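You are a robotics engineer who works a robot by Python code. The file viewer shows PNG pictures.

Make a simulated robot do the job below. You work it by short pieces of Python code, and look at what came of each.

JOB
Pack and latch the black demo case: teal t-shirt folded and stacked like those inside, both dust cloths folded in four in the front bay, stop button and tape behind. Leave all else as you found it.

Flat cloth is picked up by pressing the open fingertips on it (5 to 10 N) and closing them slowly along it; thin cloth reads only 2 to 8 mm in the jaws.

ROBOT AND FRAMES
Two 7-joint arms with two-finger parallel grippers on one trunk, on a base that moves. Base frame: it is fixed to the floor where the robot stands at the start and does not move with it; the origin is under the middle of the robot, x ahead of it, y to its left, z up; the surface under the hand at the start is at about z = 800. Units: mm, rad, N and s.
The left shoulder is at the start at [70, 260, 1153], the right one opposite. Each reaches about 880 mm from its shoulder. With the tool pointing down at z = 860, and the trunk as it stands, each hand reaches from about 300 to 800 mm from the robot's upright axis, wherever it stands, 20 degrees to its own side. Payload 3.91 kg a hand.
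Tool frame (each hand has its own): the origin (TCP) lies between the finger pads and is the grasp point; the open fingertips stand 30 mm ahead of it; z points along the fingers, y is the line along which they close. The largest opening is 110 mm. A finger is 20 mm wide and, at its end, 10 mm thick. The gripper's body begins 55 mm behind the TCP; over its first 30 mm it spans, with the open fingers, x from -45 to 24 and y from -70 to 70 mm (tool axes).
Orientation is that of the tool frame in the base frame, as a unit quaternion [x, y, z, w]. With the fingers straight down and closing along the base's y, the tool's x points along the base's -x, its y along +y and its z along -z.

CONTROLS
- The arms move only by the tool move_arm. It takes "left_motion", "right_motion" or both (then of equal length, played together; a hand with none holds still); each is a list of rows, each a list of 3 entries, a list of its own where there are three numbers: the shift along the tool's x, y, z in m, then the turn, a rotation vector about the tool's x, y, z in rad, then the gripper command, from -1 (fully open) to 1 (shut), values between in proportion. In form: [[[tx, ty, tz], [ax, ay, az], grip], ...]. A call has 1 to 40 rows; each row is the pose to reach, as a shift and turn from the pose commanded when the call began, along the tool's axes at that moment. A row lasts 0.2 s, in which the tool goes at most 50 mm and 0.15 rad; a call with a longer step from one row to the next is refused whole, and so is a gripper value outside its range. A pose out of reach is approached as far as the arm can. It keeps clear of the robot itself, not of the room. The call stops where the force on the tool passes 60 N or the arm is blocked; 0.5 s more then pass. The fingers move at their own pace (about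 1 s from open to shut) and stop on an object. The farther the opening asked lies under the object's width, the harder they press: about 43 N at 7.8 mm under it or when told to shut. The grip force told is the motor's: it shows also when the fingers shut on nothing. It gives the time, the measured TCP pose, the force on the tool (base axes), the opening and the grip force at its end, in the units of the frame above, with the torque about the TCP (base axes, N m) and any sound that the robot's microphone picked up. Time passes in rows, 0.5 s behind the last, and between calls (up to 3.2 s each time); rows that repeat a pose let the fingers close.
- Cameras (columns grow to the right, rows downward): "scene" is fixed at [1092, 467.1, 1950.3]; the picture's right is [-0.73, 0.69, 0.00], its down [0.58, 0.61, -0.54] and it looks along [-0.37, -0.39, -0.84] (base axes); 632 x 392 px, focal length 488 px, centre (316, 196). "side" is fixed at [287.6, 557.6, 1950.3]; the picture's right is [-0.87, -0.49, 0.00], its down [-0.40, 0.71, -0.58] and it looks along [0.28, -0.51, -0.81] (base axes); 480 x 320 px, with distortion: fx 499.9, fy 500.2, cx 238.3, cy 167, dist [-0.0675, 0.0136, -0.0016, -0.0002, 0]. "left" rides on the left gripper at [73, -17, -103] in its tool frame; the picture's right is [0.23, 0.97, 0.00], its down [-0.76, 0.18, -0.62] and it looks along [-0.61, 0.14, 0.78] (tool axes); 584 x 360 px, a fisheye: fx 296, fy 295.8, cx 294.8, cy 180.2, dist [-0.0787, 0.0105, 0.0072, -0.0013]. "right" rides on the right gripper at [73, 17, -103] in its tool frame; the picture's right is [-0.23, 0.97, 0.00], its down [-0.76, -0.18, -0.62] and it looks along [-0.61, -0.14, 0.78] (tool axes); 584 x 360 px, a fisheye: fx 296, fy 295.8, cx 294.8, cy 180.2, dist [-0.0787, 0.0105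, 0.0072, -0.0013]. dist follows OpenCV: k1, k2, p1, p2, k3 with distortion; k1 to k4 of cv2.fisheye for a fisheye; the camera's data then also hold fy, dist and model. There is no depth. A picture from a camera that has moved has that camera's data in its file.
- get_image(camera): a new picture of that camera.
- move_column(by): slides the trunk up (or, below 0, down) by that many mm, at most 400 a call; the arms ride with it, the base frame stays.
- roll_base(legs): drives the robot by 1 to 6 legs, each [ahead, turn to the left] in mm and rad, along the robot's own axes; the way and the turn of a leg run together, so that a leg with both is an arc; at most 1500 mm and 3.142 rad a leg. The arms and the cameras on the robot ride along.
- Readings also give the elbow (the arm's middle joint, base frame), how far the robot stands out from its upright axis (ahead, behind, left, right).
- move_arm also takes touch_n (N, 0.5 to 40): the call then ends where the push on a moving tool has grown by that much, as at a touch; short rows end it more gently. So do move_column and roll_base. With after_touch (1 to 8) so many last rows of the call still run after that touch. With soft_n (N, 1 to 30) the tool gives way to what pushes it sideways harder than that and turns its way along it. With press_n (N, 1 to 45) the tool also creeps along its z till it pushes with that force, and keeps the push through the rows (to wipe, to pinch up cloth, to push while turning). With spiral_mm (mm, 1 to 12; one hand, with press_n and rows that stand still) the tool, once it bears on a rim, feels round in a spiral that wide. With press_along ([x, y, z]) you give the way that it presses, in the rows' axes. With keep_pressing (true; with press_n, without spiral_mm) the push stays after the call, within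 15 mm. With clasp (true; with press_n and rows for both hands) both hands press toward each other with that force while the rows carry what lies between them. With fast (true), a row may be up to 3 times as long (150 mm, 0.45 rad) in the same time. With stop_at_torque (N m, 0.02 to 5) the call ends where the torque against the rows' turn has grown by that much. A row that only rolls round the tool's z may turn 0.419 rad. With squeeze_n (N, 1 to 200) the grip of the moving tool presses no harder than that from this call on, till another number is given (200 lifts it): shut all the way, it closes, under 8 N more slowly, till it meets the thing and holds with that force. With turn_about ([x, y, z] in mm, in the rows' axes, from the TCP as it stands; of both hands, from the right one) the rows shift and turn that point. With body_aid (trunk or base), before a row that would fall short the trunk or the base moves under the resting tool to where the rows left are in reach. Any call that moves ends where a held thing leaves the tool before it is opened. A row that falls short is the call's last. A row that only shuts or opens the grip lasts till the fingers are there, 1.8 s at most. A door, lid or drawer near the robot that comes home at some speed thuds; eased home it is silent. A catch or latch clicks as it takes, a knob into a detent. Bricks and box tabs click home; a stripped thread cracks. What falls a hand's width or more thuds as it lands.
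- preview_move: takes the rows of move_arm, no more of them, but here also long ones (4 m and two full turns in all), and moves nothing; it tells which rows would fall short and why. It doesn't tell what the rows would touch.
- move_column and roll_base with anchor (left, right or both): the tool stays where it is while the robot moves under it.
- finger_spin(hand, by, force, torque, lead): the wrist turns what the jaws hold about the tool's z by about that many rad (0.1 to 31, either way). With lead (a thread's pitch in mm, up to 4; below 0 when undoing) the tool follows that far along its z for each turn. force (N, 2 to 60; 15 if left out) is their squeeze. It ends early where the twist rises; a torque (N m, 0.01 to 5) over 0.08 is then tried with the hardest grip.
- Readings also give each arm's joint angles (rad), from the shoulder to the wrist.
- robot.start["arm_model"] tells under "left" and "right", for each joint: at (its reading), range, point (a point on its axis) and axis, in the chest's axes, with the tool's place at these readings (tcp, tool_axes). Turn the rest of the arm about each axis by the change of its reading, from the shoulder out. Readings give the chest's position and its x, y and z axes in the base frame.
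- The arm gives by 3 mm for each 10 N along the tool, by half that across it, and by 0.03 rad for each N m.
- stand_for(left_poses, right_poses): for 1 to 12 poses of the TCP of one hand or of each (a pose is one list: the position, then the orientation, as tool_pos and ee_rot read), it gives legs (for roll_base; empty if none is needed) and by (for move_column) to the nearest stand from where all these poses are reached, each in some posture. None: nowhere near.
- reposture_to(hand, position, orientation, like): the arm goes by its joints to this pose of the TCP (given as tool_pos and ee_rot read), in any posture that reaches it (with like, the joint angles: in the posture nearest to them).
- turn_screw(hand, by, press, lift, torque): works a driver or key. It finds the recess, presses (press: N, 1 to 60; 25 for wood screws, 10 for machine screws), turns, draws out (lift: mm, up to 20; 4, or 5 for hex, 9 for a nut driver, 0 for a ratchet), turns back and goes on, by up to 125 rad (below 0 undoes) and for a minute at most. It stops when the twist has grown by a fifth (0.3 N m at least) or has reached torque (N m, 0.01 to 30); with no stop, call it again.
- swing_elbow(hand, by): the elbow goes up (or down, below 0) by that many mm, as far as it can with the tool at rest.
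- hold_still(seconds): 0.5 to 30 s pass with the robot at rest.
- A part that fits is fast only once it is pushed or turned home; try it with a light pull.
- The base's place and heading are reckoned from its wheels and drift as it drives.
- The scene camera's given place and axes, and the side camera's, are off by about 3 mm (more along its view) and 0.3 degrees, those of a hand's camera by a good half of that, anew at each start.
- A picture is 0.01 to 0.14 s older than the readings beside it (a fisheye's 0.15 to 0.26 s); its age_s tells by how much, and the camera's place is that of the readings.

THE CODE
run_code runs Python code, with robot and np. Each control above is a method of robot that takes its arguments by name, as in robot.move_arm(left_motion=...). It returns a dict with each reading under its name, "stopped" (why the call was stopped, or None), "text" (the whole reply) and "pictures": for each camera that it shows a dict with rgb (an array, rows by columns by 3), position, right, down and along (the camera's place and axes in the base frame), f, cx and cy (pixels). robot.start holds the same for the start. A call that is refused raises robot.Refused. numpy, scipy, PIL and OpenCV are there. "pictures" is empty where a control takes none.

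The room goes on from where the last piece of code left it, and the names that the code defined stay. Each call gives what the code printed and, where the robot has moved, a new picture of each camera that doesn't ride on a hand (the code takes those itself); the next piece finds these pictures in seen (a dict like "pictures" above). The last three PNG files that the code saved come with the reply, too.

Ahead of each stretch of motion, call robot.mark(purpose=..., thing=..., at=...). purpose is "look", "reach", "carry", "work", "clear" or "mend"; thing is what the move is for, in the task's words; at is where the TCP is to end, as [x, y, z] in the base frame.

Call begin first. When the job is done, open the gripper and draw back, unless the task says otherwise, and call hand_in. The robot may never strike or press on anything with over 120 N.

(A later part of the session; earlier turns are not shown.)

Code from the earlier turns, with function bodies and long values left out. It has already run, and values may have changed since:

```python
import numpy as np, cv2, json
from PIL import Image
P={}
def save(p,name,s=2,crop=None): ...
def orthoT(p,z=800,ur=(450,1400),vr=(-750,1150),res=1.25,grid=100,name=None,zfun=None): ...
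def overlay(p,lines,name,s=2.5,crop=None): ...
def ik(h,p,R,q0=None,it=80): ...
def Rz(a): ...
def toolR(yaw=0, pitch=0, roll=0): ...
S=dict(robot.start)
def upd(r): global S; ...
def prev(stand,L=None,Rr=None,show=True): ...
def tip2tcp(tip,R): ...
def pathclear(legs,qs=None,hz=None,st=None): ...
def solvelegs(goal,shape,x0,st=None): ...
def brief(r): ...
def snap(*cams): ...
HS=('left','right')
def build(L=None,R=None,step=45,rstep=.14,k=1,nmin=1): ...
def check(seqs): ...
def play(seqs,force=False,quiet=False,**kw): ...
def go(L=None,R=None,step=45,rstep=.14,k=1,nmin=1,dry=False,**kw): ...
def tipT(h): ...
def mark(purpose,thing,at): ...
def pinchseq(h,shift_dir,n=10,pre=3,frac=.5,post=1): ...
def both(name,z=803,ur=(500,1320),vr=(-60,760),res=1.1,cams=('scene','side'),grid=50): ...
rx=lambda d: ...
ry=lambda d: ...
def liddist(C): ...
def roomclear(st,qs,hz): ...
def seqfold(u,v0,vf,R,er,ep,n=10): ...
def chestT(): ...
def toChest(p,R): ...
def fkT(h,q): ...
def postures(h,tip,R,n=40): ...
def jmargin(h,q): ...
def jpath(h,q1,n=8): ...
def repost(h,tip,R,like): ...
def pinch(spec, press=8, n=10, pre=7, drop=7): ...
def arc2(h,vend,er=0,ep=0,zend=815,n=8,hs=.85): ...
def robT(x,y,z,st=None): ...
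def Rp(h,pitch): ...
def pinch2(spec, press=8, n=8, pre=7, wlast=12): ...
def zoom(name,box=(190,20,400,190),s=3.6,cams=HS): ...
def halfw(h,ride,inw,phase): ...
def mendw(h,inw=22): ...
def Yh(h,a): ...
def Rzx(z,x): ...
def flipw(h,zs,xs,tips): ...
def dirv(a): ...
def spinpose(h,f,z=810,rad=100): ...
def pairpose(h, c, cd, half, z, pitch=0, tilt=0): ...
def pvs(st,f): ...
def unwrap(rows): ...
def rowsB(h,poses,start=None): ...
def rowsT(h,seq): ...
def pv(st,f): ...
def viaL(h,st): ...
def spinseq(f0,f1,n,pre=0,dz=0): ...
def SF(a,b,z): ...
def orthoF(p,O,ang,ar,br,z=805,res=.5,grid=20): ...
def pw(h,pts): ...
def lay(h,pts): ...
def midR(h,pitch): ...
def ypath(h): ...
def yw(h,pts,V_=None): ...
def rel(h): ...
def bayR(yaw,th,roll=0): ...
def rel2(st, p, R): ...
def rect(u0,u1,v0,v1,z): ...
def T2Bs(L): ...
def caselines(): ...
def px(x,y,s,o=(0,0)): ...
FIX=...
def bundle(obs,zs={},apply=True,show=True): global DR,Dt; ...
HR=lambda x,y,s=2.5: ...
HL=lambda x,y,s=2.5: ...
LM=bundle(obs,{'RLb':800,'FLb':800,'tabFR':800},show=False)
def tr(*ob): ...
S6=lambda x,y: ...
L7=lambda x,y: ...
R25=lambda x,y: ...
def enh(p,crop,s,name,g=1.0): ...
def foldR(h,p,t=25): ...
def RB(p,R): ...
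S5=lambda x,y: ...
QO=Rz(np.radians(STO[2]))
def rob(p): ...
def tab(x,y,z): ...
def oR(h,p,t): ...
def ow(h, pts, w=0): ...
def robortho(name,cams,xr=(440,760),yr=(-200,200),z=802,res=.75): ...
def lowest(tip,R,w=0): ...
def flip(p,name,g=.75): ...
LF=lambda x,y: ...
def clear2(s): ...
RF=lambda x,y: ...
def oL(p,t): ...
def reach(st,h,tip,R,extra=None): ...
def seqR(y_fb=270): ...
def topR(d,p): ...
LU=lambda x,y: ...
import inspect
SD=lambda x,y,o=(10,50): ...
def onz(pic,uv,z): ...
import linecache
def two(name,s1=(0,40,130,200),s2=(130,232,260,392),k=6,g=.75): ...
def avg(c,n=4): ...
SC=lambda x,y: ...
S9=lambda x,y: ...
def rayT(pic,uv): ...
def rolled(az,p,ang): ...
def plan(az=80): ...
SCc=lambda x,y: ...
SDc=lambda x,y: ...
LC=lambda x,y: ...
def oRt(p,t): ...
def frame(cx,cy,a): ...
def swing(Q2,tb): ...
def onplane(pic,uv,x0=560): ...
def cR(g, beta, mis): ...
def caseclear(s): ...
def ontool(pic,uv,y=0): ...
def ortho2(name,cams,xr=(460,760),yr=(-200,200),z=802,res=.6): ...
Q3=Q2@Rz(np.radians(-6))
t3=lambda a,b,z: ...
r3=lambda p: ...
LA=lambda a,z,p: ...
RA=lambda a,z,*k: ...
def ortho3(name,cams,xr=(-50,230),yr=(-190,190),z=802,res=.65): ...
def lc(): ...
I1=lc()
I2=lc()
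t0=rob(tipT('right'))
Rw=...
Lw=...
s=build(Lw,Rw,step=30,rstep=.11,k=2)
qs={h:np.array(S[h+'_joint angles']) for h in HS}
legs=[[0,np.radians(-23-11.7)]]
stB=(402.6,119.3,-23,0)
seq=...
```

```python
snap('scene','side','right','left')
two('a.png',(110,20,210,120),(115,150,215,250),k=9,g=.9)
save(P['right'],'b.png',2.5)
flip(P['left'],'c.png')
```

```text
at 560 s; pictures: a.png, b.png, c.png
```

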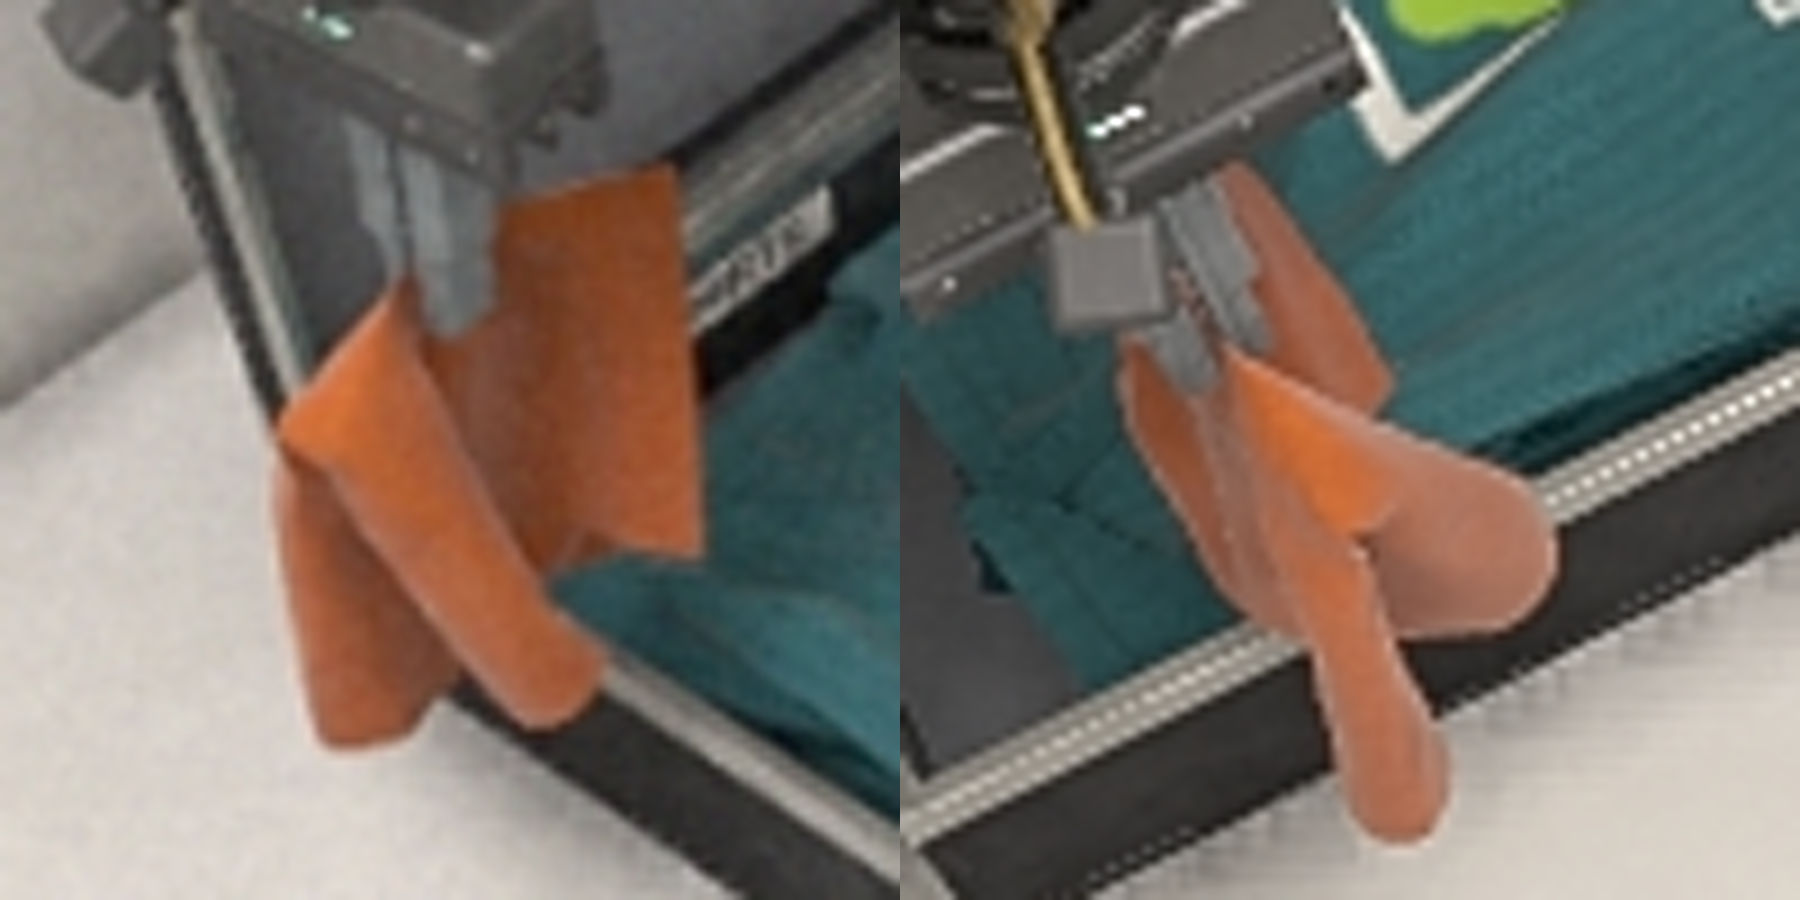

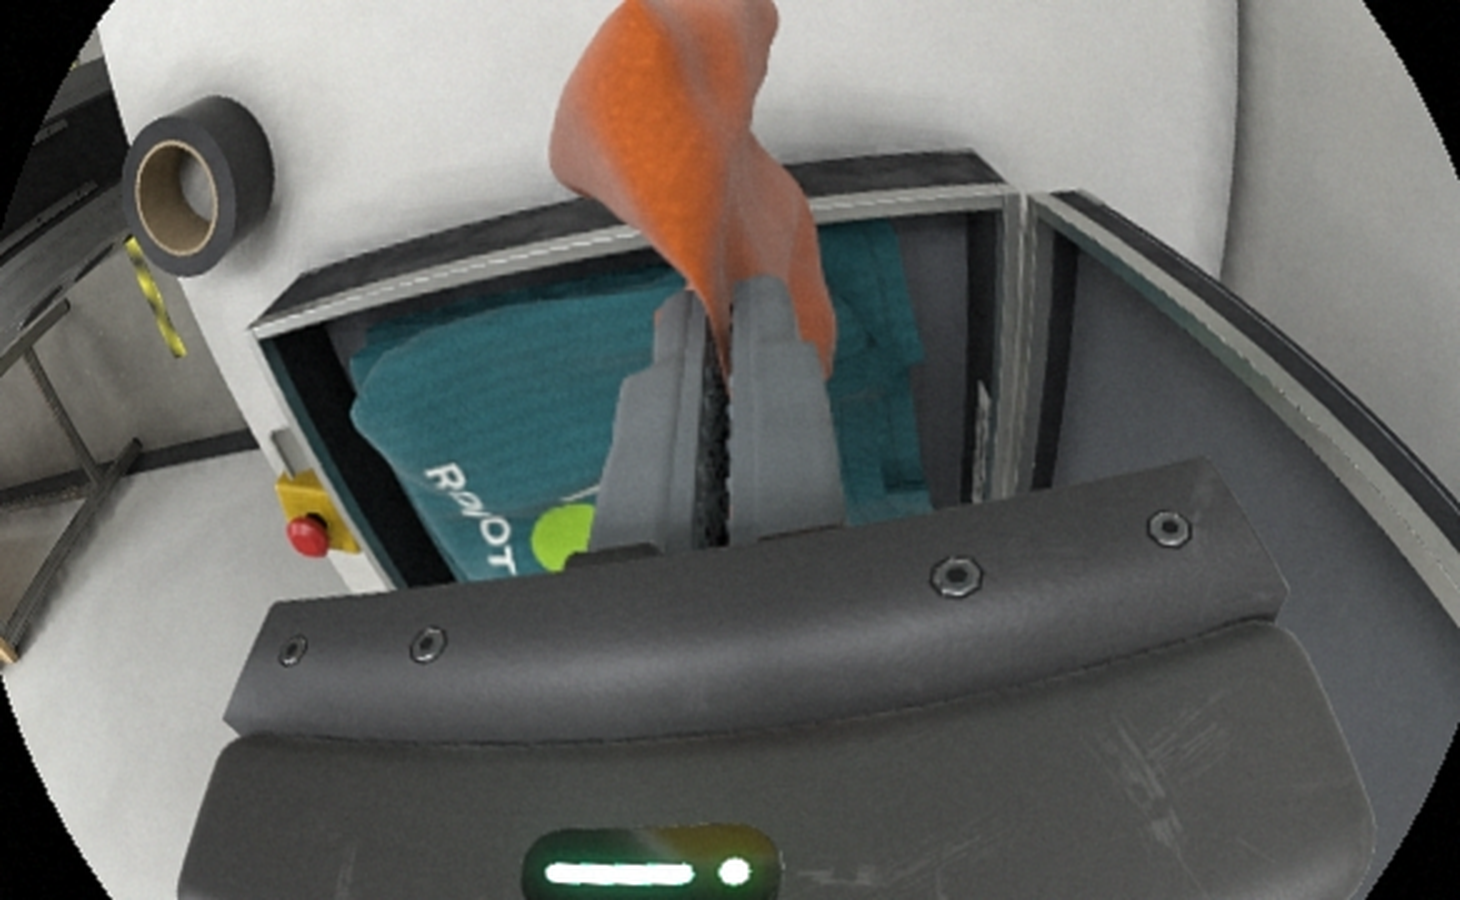

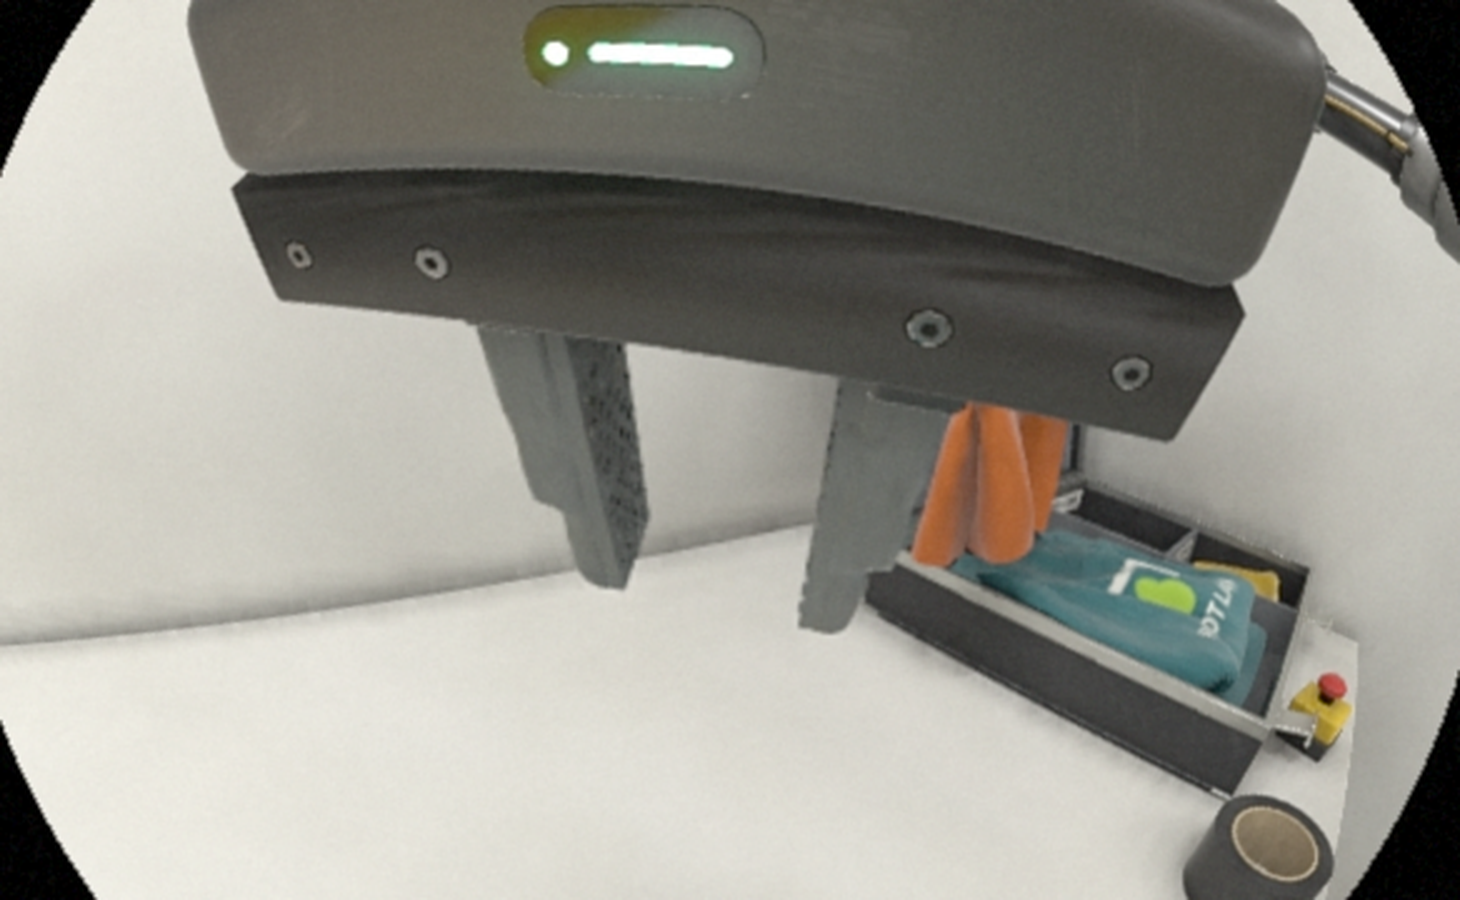

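```python
print(pathclear(legs))
r=upd(robot.roll_base(legs=[[0.,float(legs[0][1])]]));brief(r)
snap('scene','side','left','right')
overlay(P['right'],caselines(),'a.png',2.5)
overlay(P['left'],caselines(),'b.png',2.5)
for k in FIX:print(k,[(('scene' if p['rgb'].shape[1]==632 else 'side' if p['rgb'].shape[1]==480 else 'hand'),np.round(uv)) for p,uv,_ in FIX[k]])
print({k:v.round() for k,v in LM.items()})
```

```text
(array([402.4, 119.4, -23. ]), {'wallR': 146, 'wallB': 242, 'lid': 100, 'col': 160, 'legs': 434})
t=562.0 stopped=None
 left: T[ 892.1  120.  1094.6] tip[ 893.8  102.4 1070.3] z[ 0.05 -0.59 -0.81] y[ 1.   0.1 -0. ] F[-0.4 -0.7 -0.2] w=35.1 g=0.1 q=[ 1.9   0.93 -1.94  2.34 -0.76 -0.12  1.85] elb[ 906.  492. 1357.]
 right: T[ 784.1 -332.9 1095.6] tip[ 784.  -333.  1065.6] z[-0. -0. -1.] y[ 0.86 -0.51 -0.  ] F[-0.2  0.1 -0.7] w=3.2 g=11.5 q=[ 2.09  0.55 -2.2   1.83 -1.14  0.34 -1.79] elb[ 545. -423. 1440.]
 stand [ 402.5  118.6  -22.7 1288.1]
stop [('scene', array([256., 116.])), ('side', array([316., 122.]))]
junc [('scene', array([143., 115.])), ('side', array([277.,  47.]))]
xwall [('scene', array([121.,  77.])), ('side', array([311.,  18.]))]
RLb [('scene', array([124., 253.])), ('side', array([152.,  91.]))]
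FLb [('scene', array([270., 181.])), ('side', array([259., 163.]))]
FLt [('scene', array([268., 164.])), ('side', array([259., 150.]))]
rfloor [('side', array([263.,   7.]))]
ffloor [('side', array([311.,  32.]))]
divF [('scene', array([208.,  88.])), ('side', array([329.,  76.]))]
divR [('scene', array([ 74., 146.])), ('side', array([228.,  19.]))]
tabFR [('scene', array([220.,  50.])), ('side', array([399.,  77.]))]
RLt [('scene', array([114., 242.])), ('side', array([149.,  75.]))]
ybox [('scene', array([270., 126.]))]
ffr [('scene', array([186.,  66.]))]
{'stop': array([ 604., -260.,  866.]), 'junc': array([ 884., -445.,  864.]), 'xwall': array([ 882., -637.,  863.]), 'RLb': array([1102.,  -83.,  800.]), 'FLb': array([668., -79., 800.]), 'FLt': array([667., -75., 875.]), 'divF': array([ 677., -431.,  873.]), 'divR': array([1093., -442.,  866.]), 'tabFR': array([ 535., -650.,  800.]), 'RLt': array([1108.,  -84.,  867.])}
at 564 s; pictures: scene, side, a.png, b.png
```

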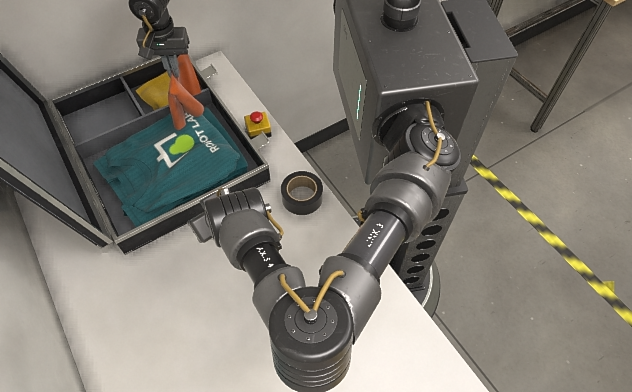

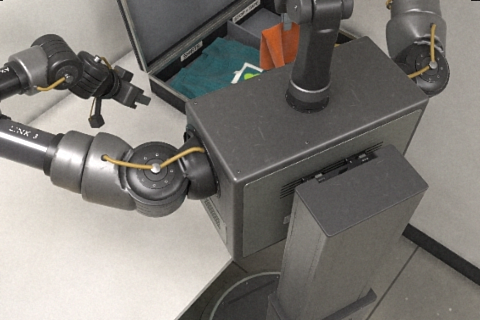

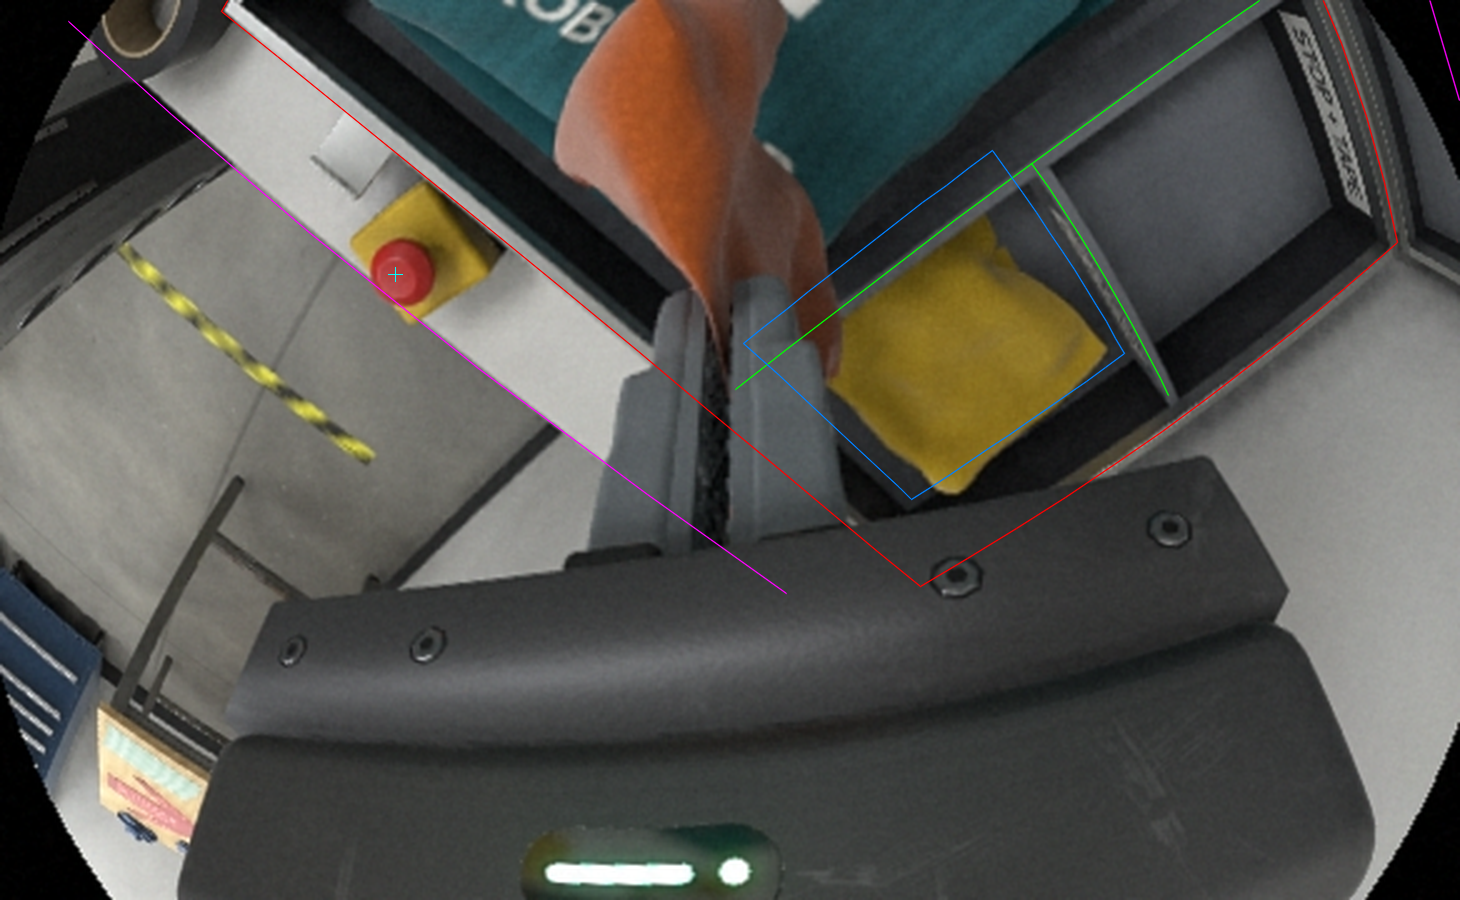

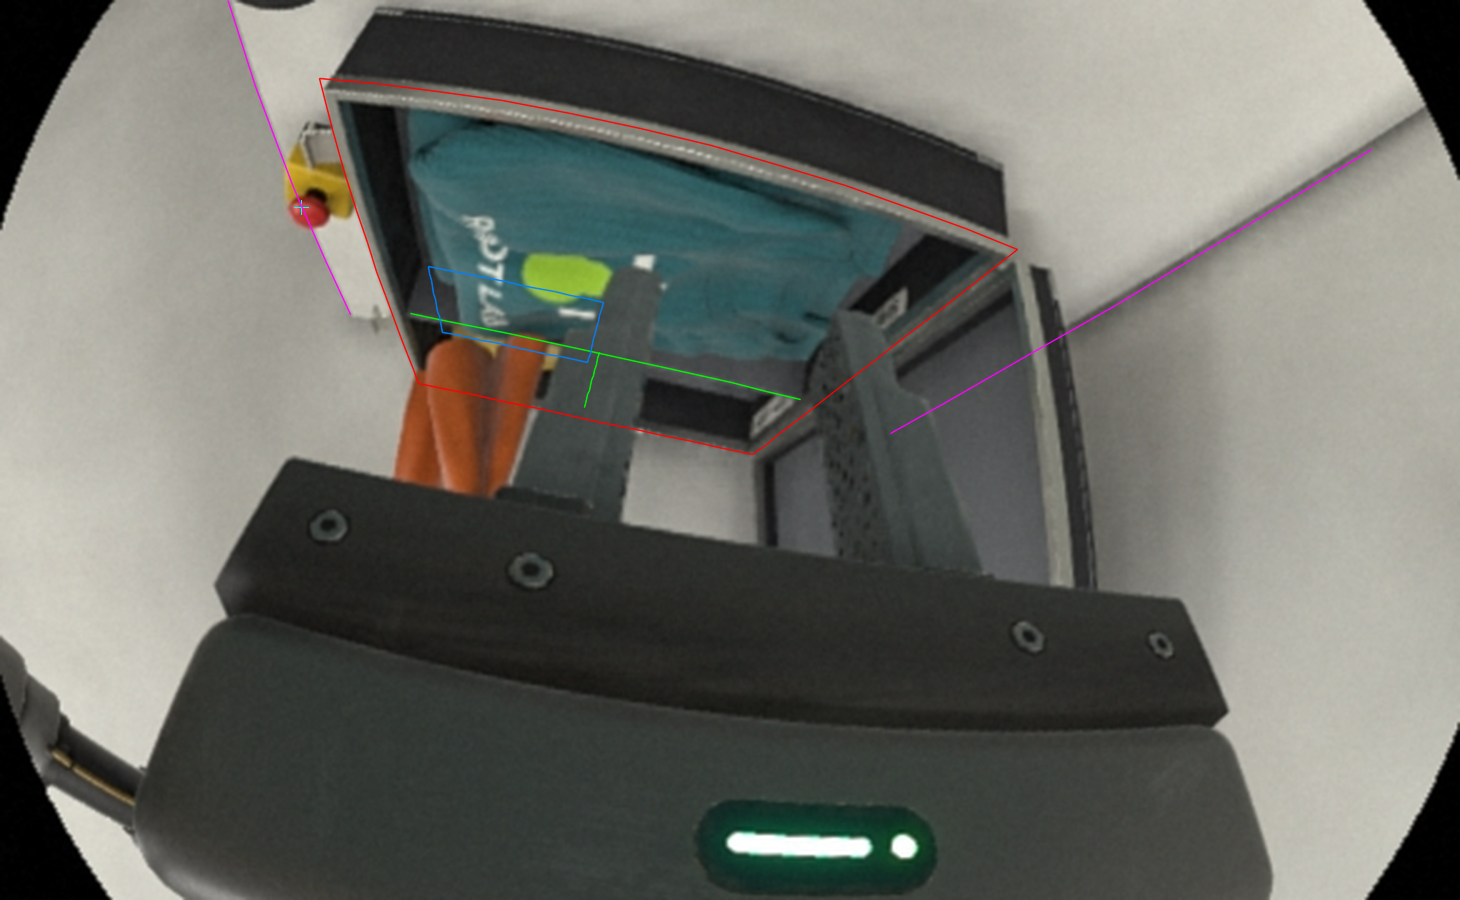

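```python
obs={k:list(FIX[k]) for k in ('stop','junc','xwall','FLb','FLt','RLb','divF','tabFR')}
obs['stop']+=[HR(402,273),HL(310,212)]
obs['junc']+=[HR(1043,166)]
obs['xwall']+=[HR(1175,403)]
obs['FLt']+=[HL(325,90)]
obs['FLb']+=[HL(378,10)]
obs['RLb']+=[HL(1002,166)]
LM=bundle(obs,{'RLb':800,'FLb':800,'tabFR':800})
overlay(P['right'],caselines(),'a.png',2.5)
orthoT(P['right'],z=820,ur=(650,1120),vr=(-660,-400),res=.5,grid=50,name='c.png')
```

```text
Traceback (most recent call last):
  File "code215", line 8, in <module>
    LM=bundle(obs,{'RLb':800,'FLb':800,'tabFR':800})
  File "code97", line 14, in bundle
    x0=np.r_[0,0,0,np.concatenate([init(n) for n in names])]
                                   ~~~~^^^
  File "code97", line 13, in init
    p,uv,_=obs[n][0];return B2T(onz(p,uv[0],uv[1],zs.get(n,850)))
                                ~~~^^^^^^^^^^^^^^^^^^^^^^^^^^^^^
TypeError: onz() takes 3 positional arguments but 4 were given
at 564 s; pictures: none, as the robot has not moved
```

```python
import re,ast,collections
defs=collections.defaultdict(list)
for k in sorted((k for k in linecache.cache if re.fullmatch(r'code\d+',k)),key=lambda k:int(k[4:])):
    t=''.join(linecache.getlines(k))
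    try:tree=ast.parse(t)
    except: continue
    for n in tree.body:
        if isinstance(n,ast.FunctionDef):defs[n.name].append((int(k[4:]),ast.get_source_segment(t,n)))
print([(n,[i for i,_ in v]) for n,v in defs.items() if v[-1][0]>151 and v[0][0]<=151])
print([n for n in defs if not callable(globals().get(n))])
exec([src for i,src in defs['onz'] if i<=151][-1])
LM=bundle(obs,{'RLb':800,'FLb':800,'tabFR':800})
overlay(P['right'],caselines(),'a.png',2.5)
orthoT(P['right'],z=820,ur=(650,1120),vr=(-660,-400),res=.5,grid=50,name='c.png')
```

```text
[('onz', [2, 156]), ('onplane', [4, 185])]
[]
stop [ 605.5 -255.7  867.7] [ 0.3  1.  -0.3 -0.6  0.4  0.  -1.4  0. ]
junc [ 882.  -439.3  868.7] [ 0.8  0.8 -0.2 -0.6  0.1  0.2]
xwall [ 880.2 -629.9  868.4] [ 0.9  0.2  0.3 -0.1  0.5 -0.1]
FLb [667.5 -80.1 800.6] [-0.2 -0.1  0.6 -0.6  0.1 -1.   0.3]
FLt [668.3 -76.4 879.7] [-0.3  1.   0.6 -4.2 -0.4 -0.4]
RLb [1101.4  -82.4  799.8] [ 0.6  1.   0.8 -0.1  0.1  0.7 -0.1]
divF [ 677.  -430.7  873. ] [ 0.4  1.1  0.4 -1.1]
tabFR [ 535.2 -650.1  799.6] [ 0.9  0.2 -0.1 -1.6 -0.2]
shift [-1.3  5.3] deg -0.06 [ 401.2  123.9  -22.7 1288.1]
at 564 s; pictures: a.png, c.png
```

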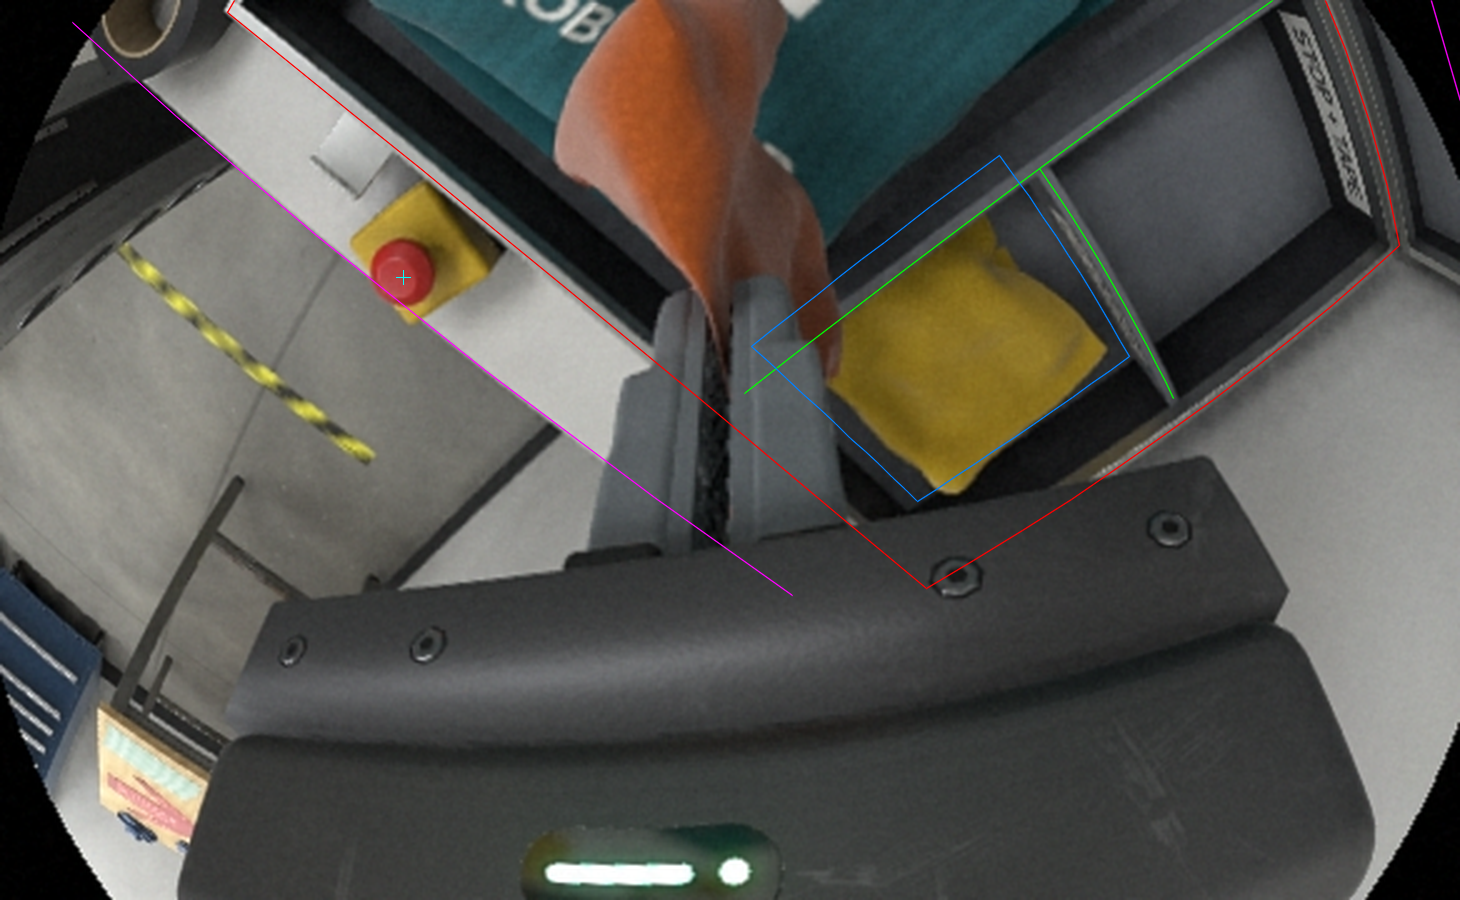

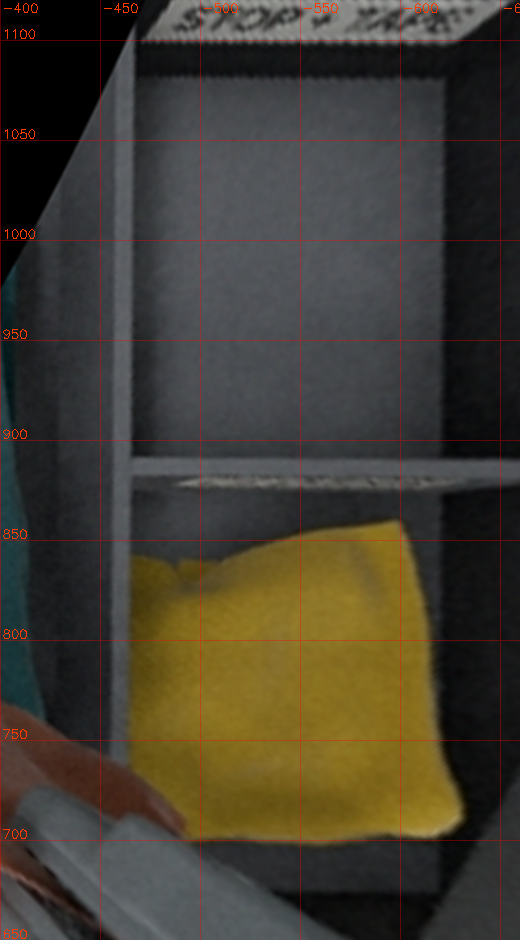

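```python
V0=-535
for U0,th in [(935,14),(925,16),(915,16)]:
    Rw=[((860,-460,1062),bayR(258,6),0),((U0-8,V0+4,1030),bayR(269,th-2),0),((U0,V0,962),bayR(270,th),0)]
    s=build(None,Rw,step=28,k=2);c=check(s);print(U0,c[:200],clear2(s))
    if 'every row' in c:break
s2=build(None,Rw+[((860,V0,950),bayR(270,16),0),((805,V0,915),bayR(270,19),0),((730,V0,850),bayR(270,18),0)],step=28);print(check(s2),clear2(s2))
r=play(s)
snap('scene','side','left','right')
save(P['right'],'a.png',2.5)
save(P['scene'],'b.png',6,crop=(70,0,250,140))
save(P['side'],'c.png',7,crop=(220,0,360,100))
```

```text
935 every row is in reach {'arms': 369, 'lid': 144, 'wallR': 60, 'wallB': 308, 'ik': 0}
every row is in reach {'arms': 371, 'lid': 144, 'wallR': 60, 'wallB': 307, 'ik': 0}
t=567.7 stopped=None
 left: T[ 890.9  125.2 1094.5] tip[ 892.6  107.6 1070.2] z[ 0.05 -0.59 -0.81] y[ 1.   0.1 -0. ] F[-0.2 -0.6 -0.2] w=35.1 g=0.0 q=[ 1.9   0.93 -1.94  2.34 -0.76 -0.12  1.85] elb[ 906.  492. 1358.]
 right: T[ 927.9 -534.8  991.6] tip[ 935.2 -534.7  962.5] z[ 0.24  0.   -0.97] y[0.97 0.   0.24] F[-0.8  0.7 -0.6] w=3.2 g=11.4 q=[ 1.65  0.36 -2.43  0.59 -0.77  0.69 -2.96] elb[ 625. -395. 1293.]
 stand [ 401.3  124.2  -22.7 1288.5]
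 right joints allow a turn about the tool's z of: [6.283, -0.175]
at 568 s; pictures: scene, side, a.png, b.png, c.png
```

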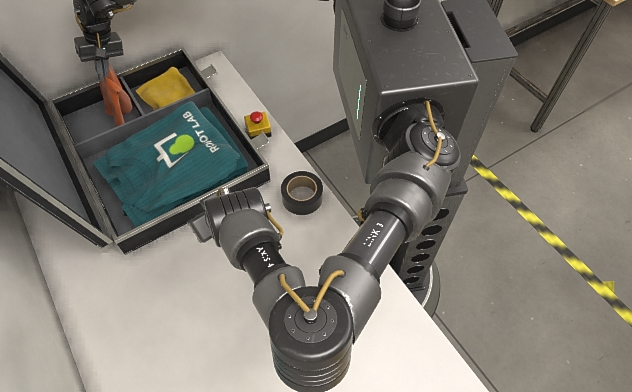

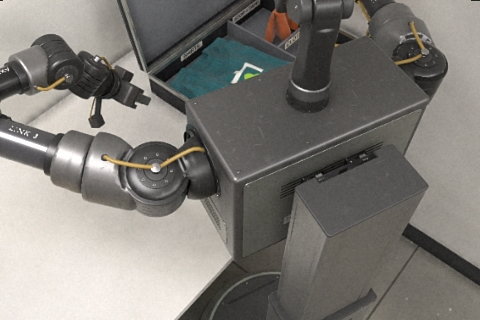

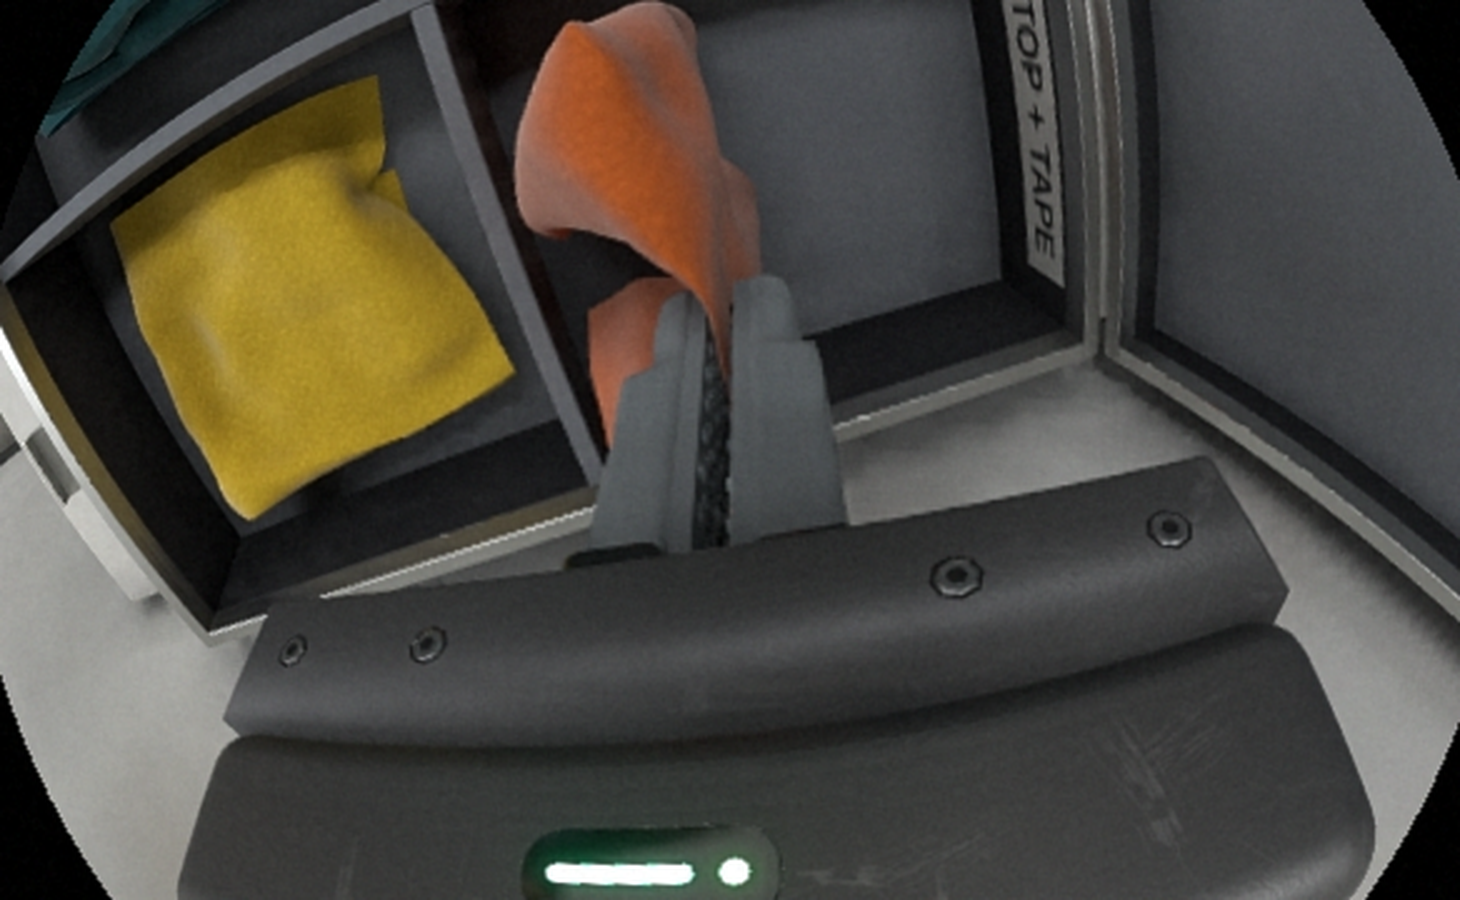

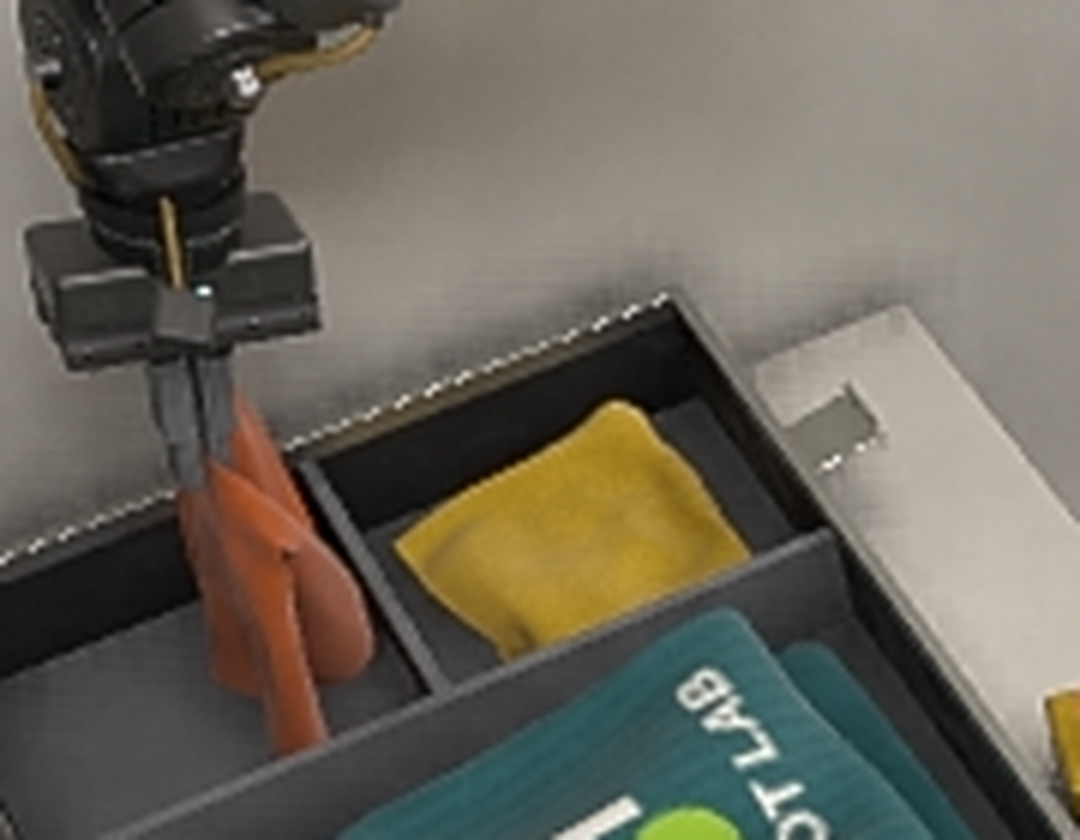

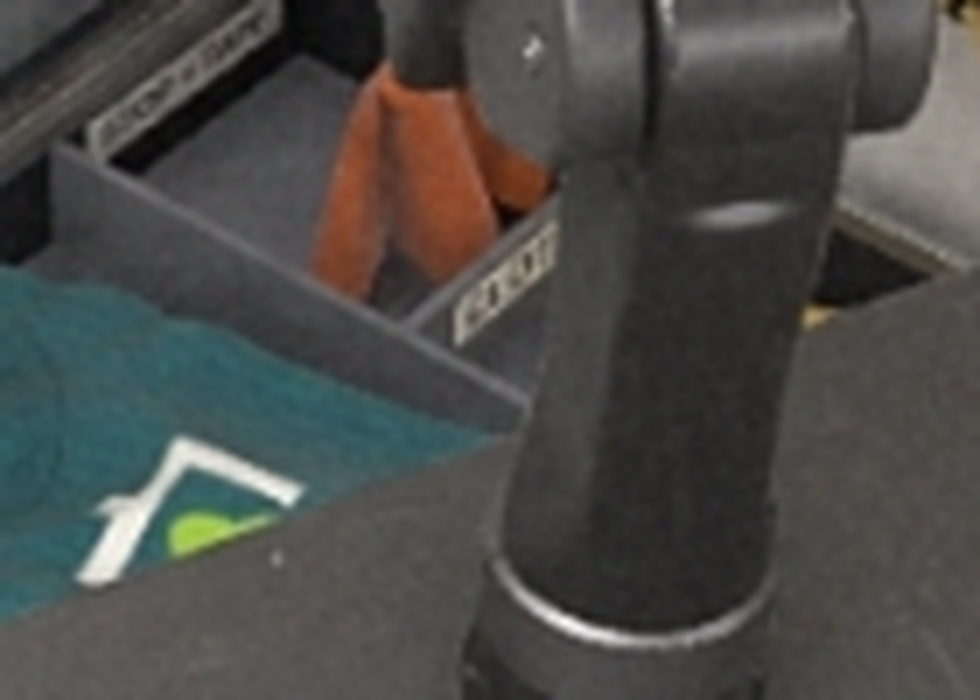

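```python
Rw=[((895,V0,950),bayR(270,16),0),((855,V0,930),bayR(270,19),0),((812,V0,905),bayR(270,22),0)]
r=go(None,Rw,step=14,k=1)
snap('scene','side','left','right')
save(P['right'],'a.png',2.5)
save(P['scene'],'b.png',7,crop=(80,10,230,140))
```

```text
t=570.7 stopped=None
 left: T[ 891.   125.3 1094.4] tip[ 892.6  107.7 1070.1] z[ 0.05 -0.59 -0.81] y[ 1.   0.1 -0. ] F[-0.3 -0.5 -0.3] w=35.1 g=0.1 q=[ 1.9   0.93 -1.94  2.34 -0.76 -0.12  1.85] elb[ 906.  492. 1358.]
 right: T[ 800.5 -534.7  933. ] tip[ 811.5 -534.8  905.1] z[ 0.37 -0.   -0.93] y[ 0.93 -0.    0.37] F[-0.5  0.8 -0.3] w=3.2 g=11.4 q=[ 1.7   0.87 -2.27  1.38 -0.61  0.12 -2.94] elb[ 467. -497. 1301.]
 stand [ 401.4  124.3  -22.7 1288.5]
 right joints allow a turn about the tool's z of: [6.283, -0.175]
at 571 s; pictures: scene, side, a.png, b.png
```

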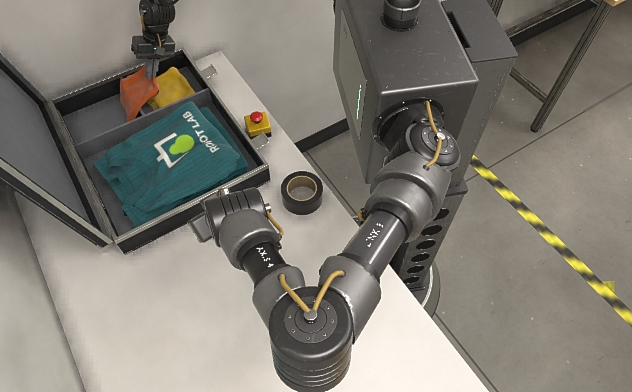

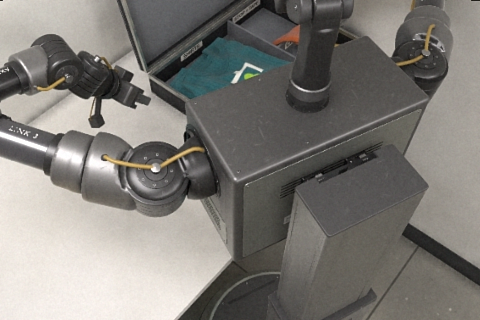

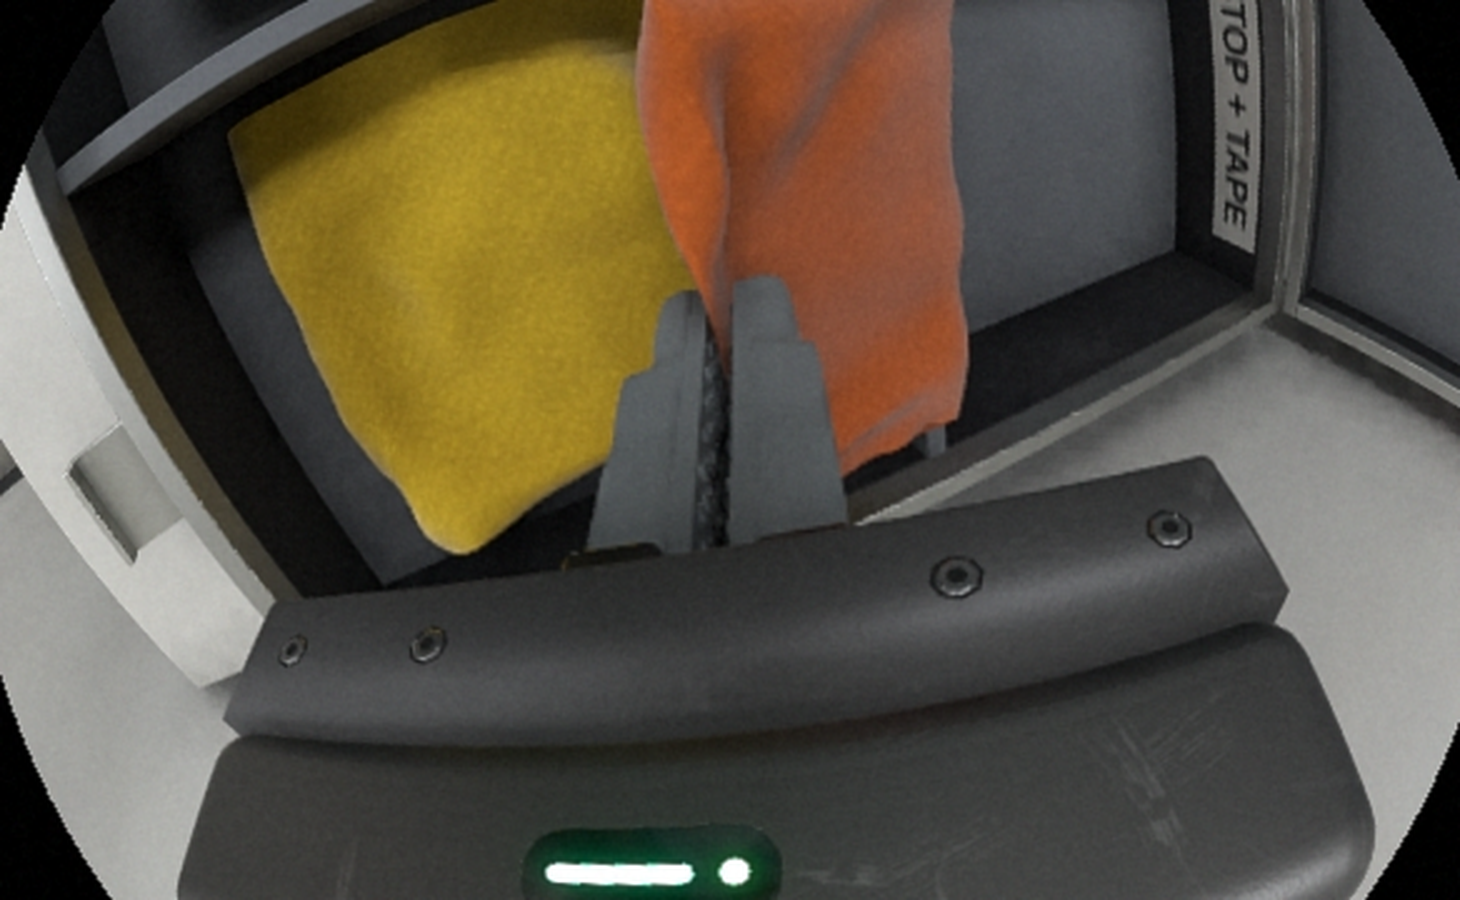

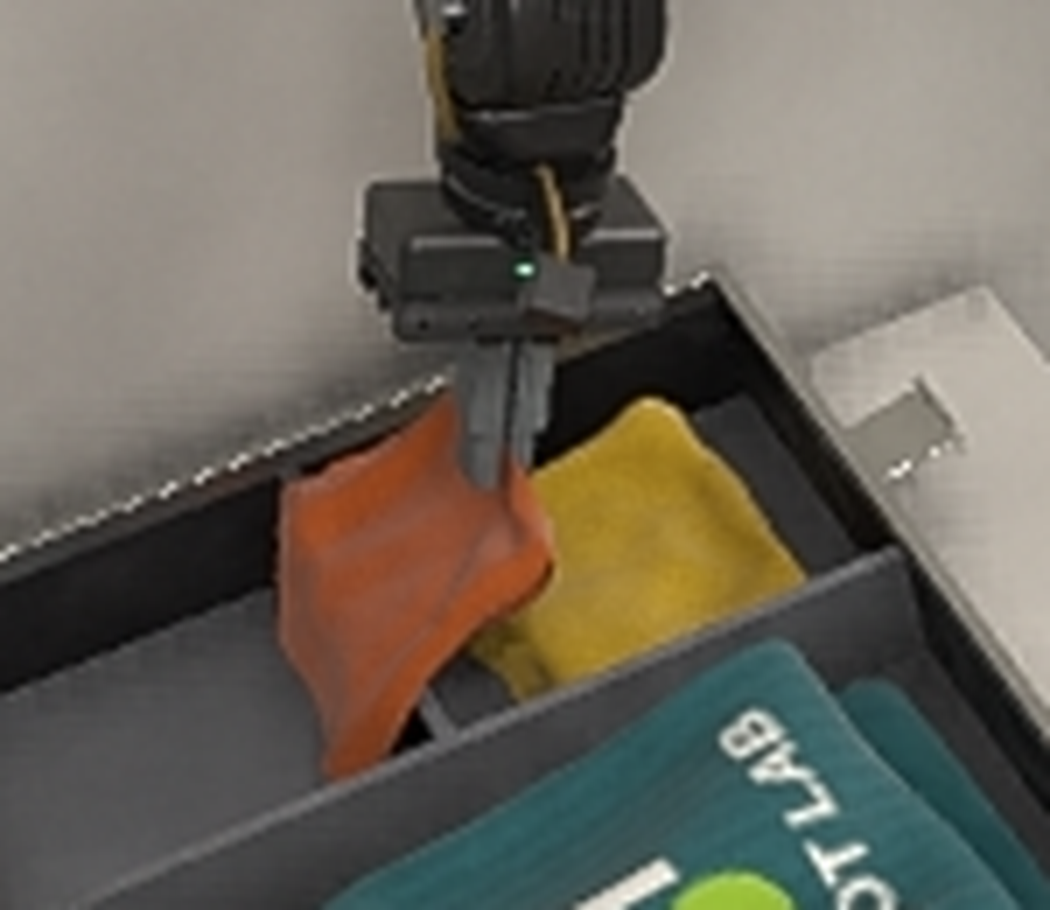

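```python
V0=-532
Rw=[((772,V0,876),bayR(270,22),0),((745,V0,857),bayR(270,20),0),((732,V0,848),bayR(270,19),0)]
s=build(None,Rw,step=13,k=1);print(check(s),clear2(s))
r=play(s)
snap('scene','side','left','right')
save(P['right'],'a.png',2.5)
save(P['scene'],'b.png',7,crop=(80,10,230,140))
```

```text
every row is in reach {'arms': 547, 'lid': 275, 'wallR': 61, 'wallB': 328, 'ik': 0}
t=573.2 stopped=None
 left: T[ 890.8  125.2 1094.5] tip[ 892.5  107.6 1070.2] z[ 0.05 -0.59 -0.81] y[ 1.   0.1 -0. ] F[-0.3 -0.6 -0.2] w=35.1 g=0.1 q=[ 1.9   0.93 -1.94  2.34 -0.76 -0.12  1.85] elb[ 906.  492. 1358.]
 right: T[ 722.9 -532.4  875.7] tip[ 732.9 -532.4  847.4] z[ 0.34 -0.   -0.94] y[ 0.94 -0.    0.34] F[-0.4  0.6 -0.3] w=3.2 g=11.6 q=[ 1.61  1.   -2.31  1.51 -0.52  0.02 -3.  ] elb[ 417. -509. 1276.]
 stand [ 401.2  124.2  -22.7 1288.5]
 right joints allow a turn about the tool's z of: [6.283, 0.0]
at 573 s; pictures: scene, side, a.png, b.png
```

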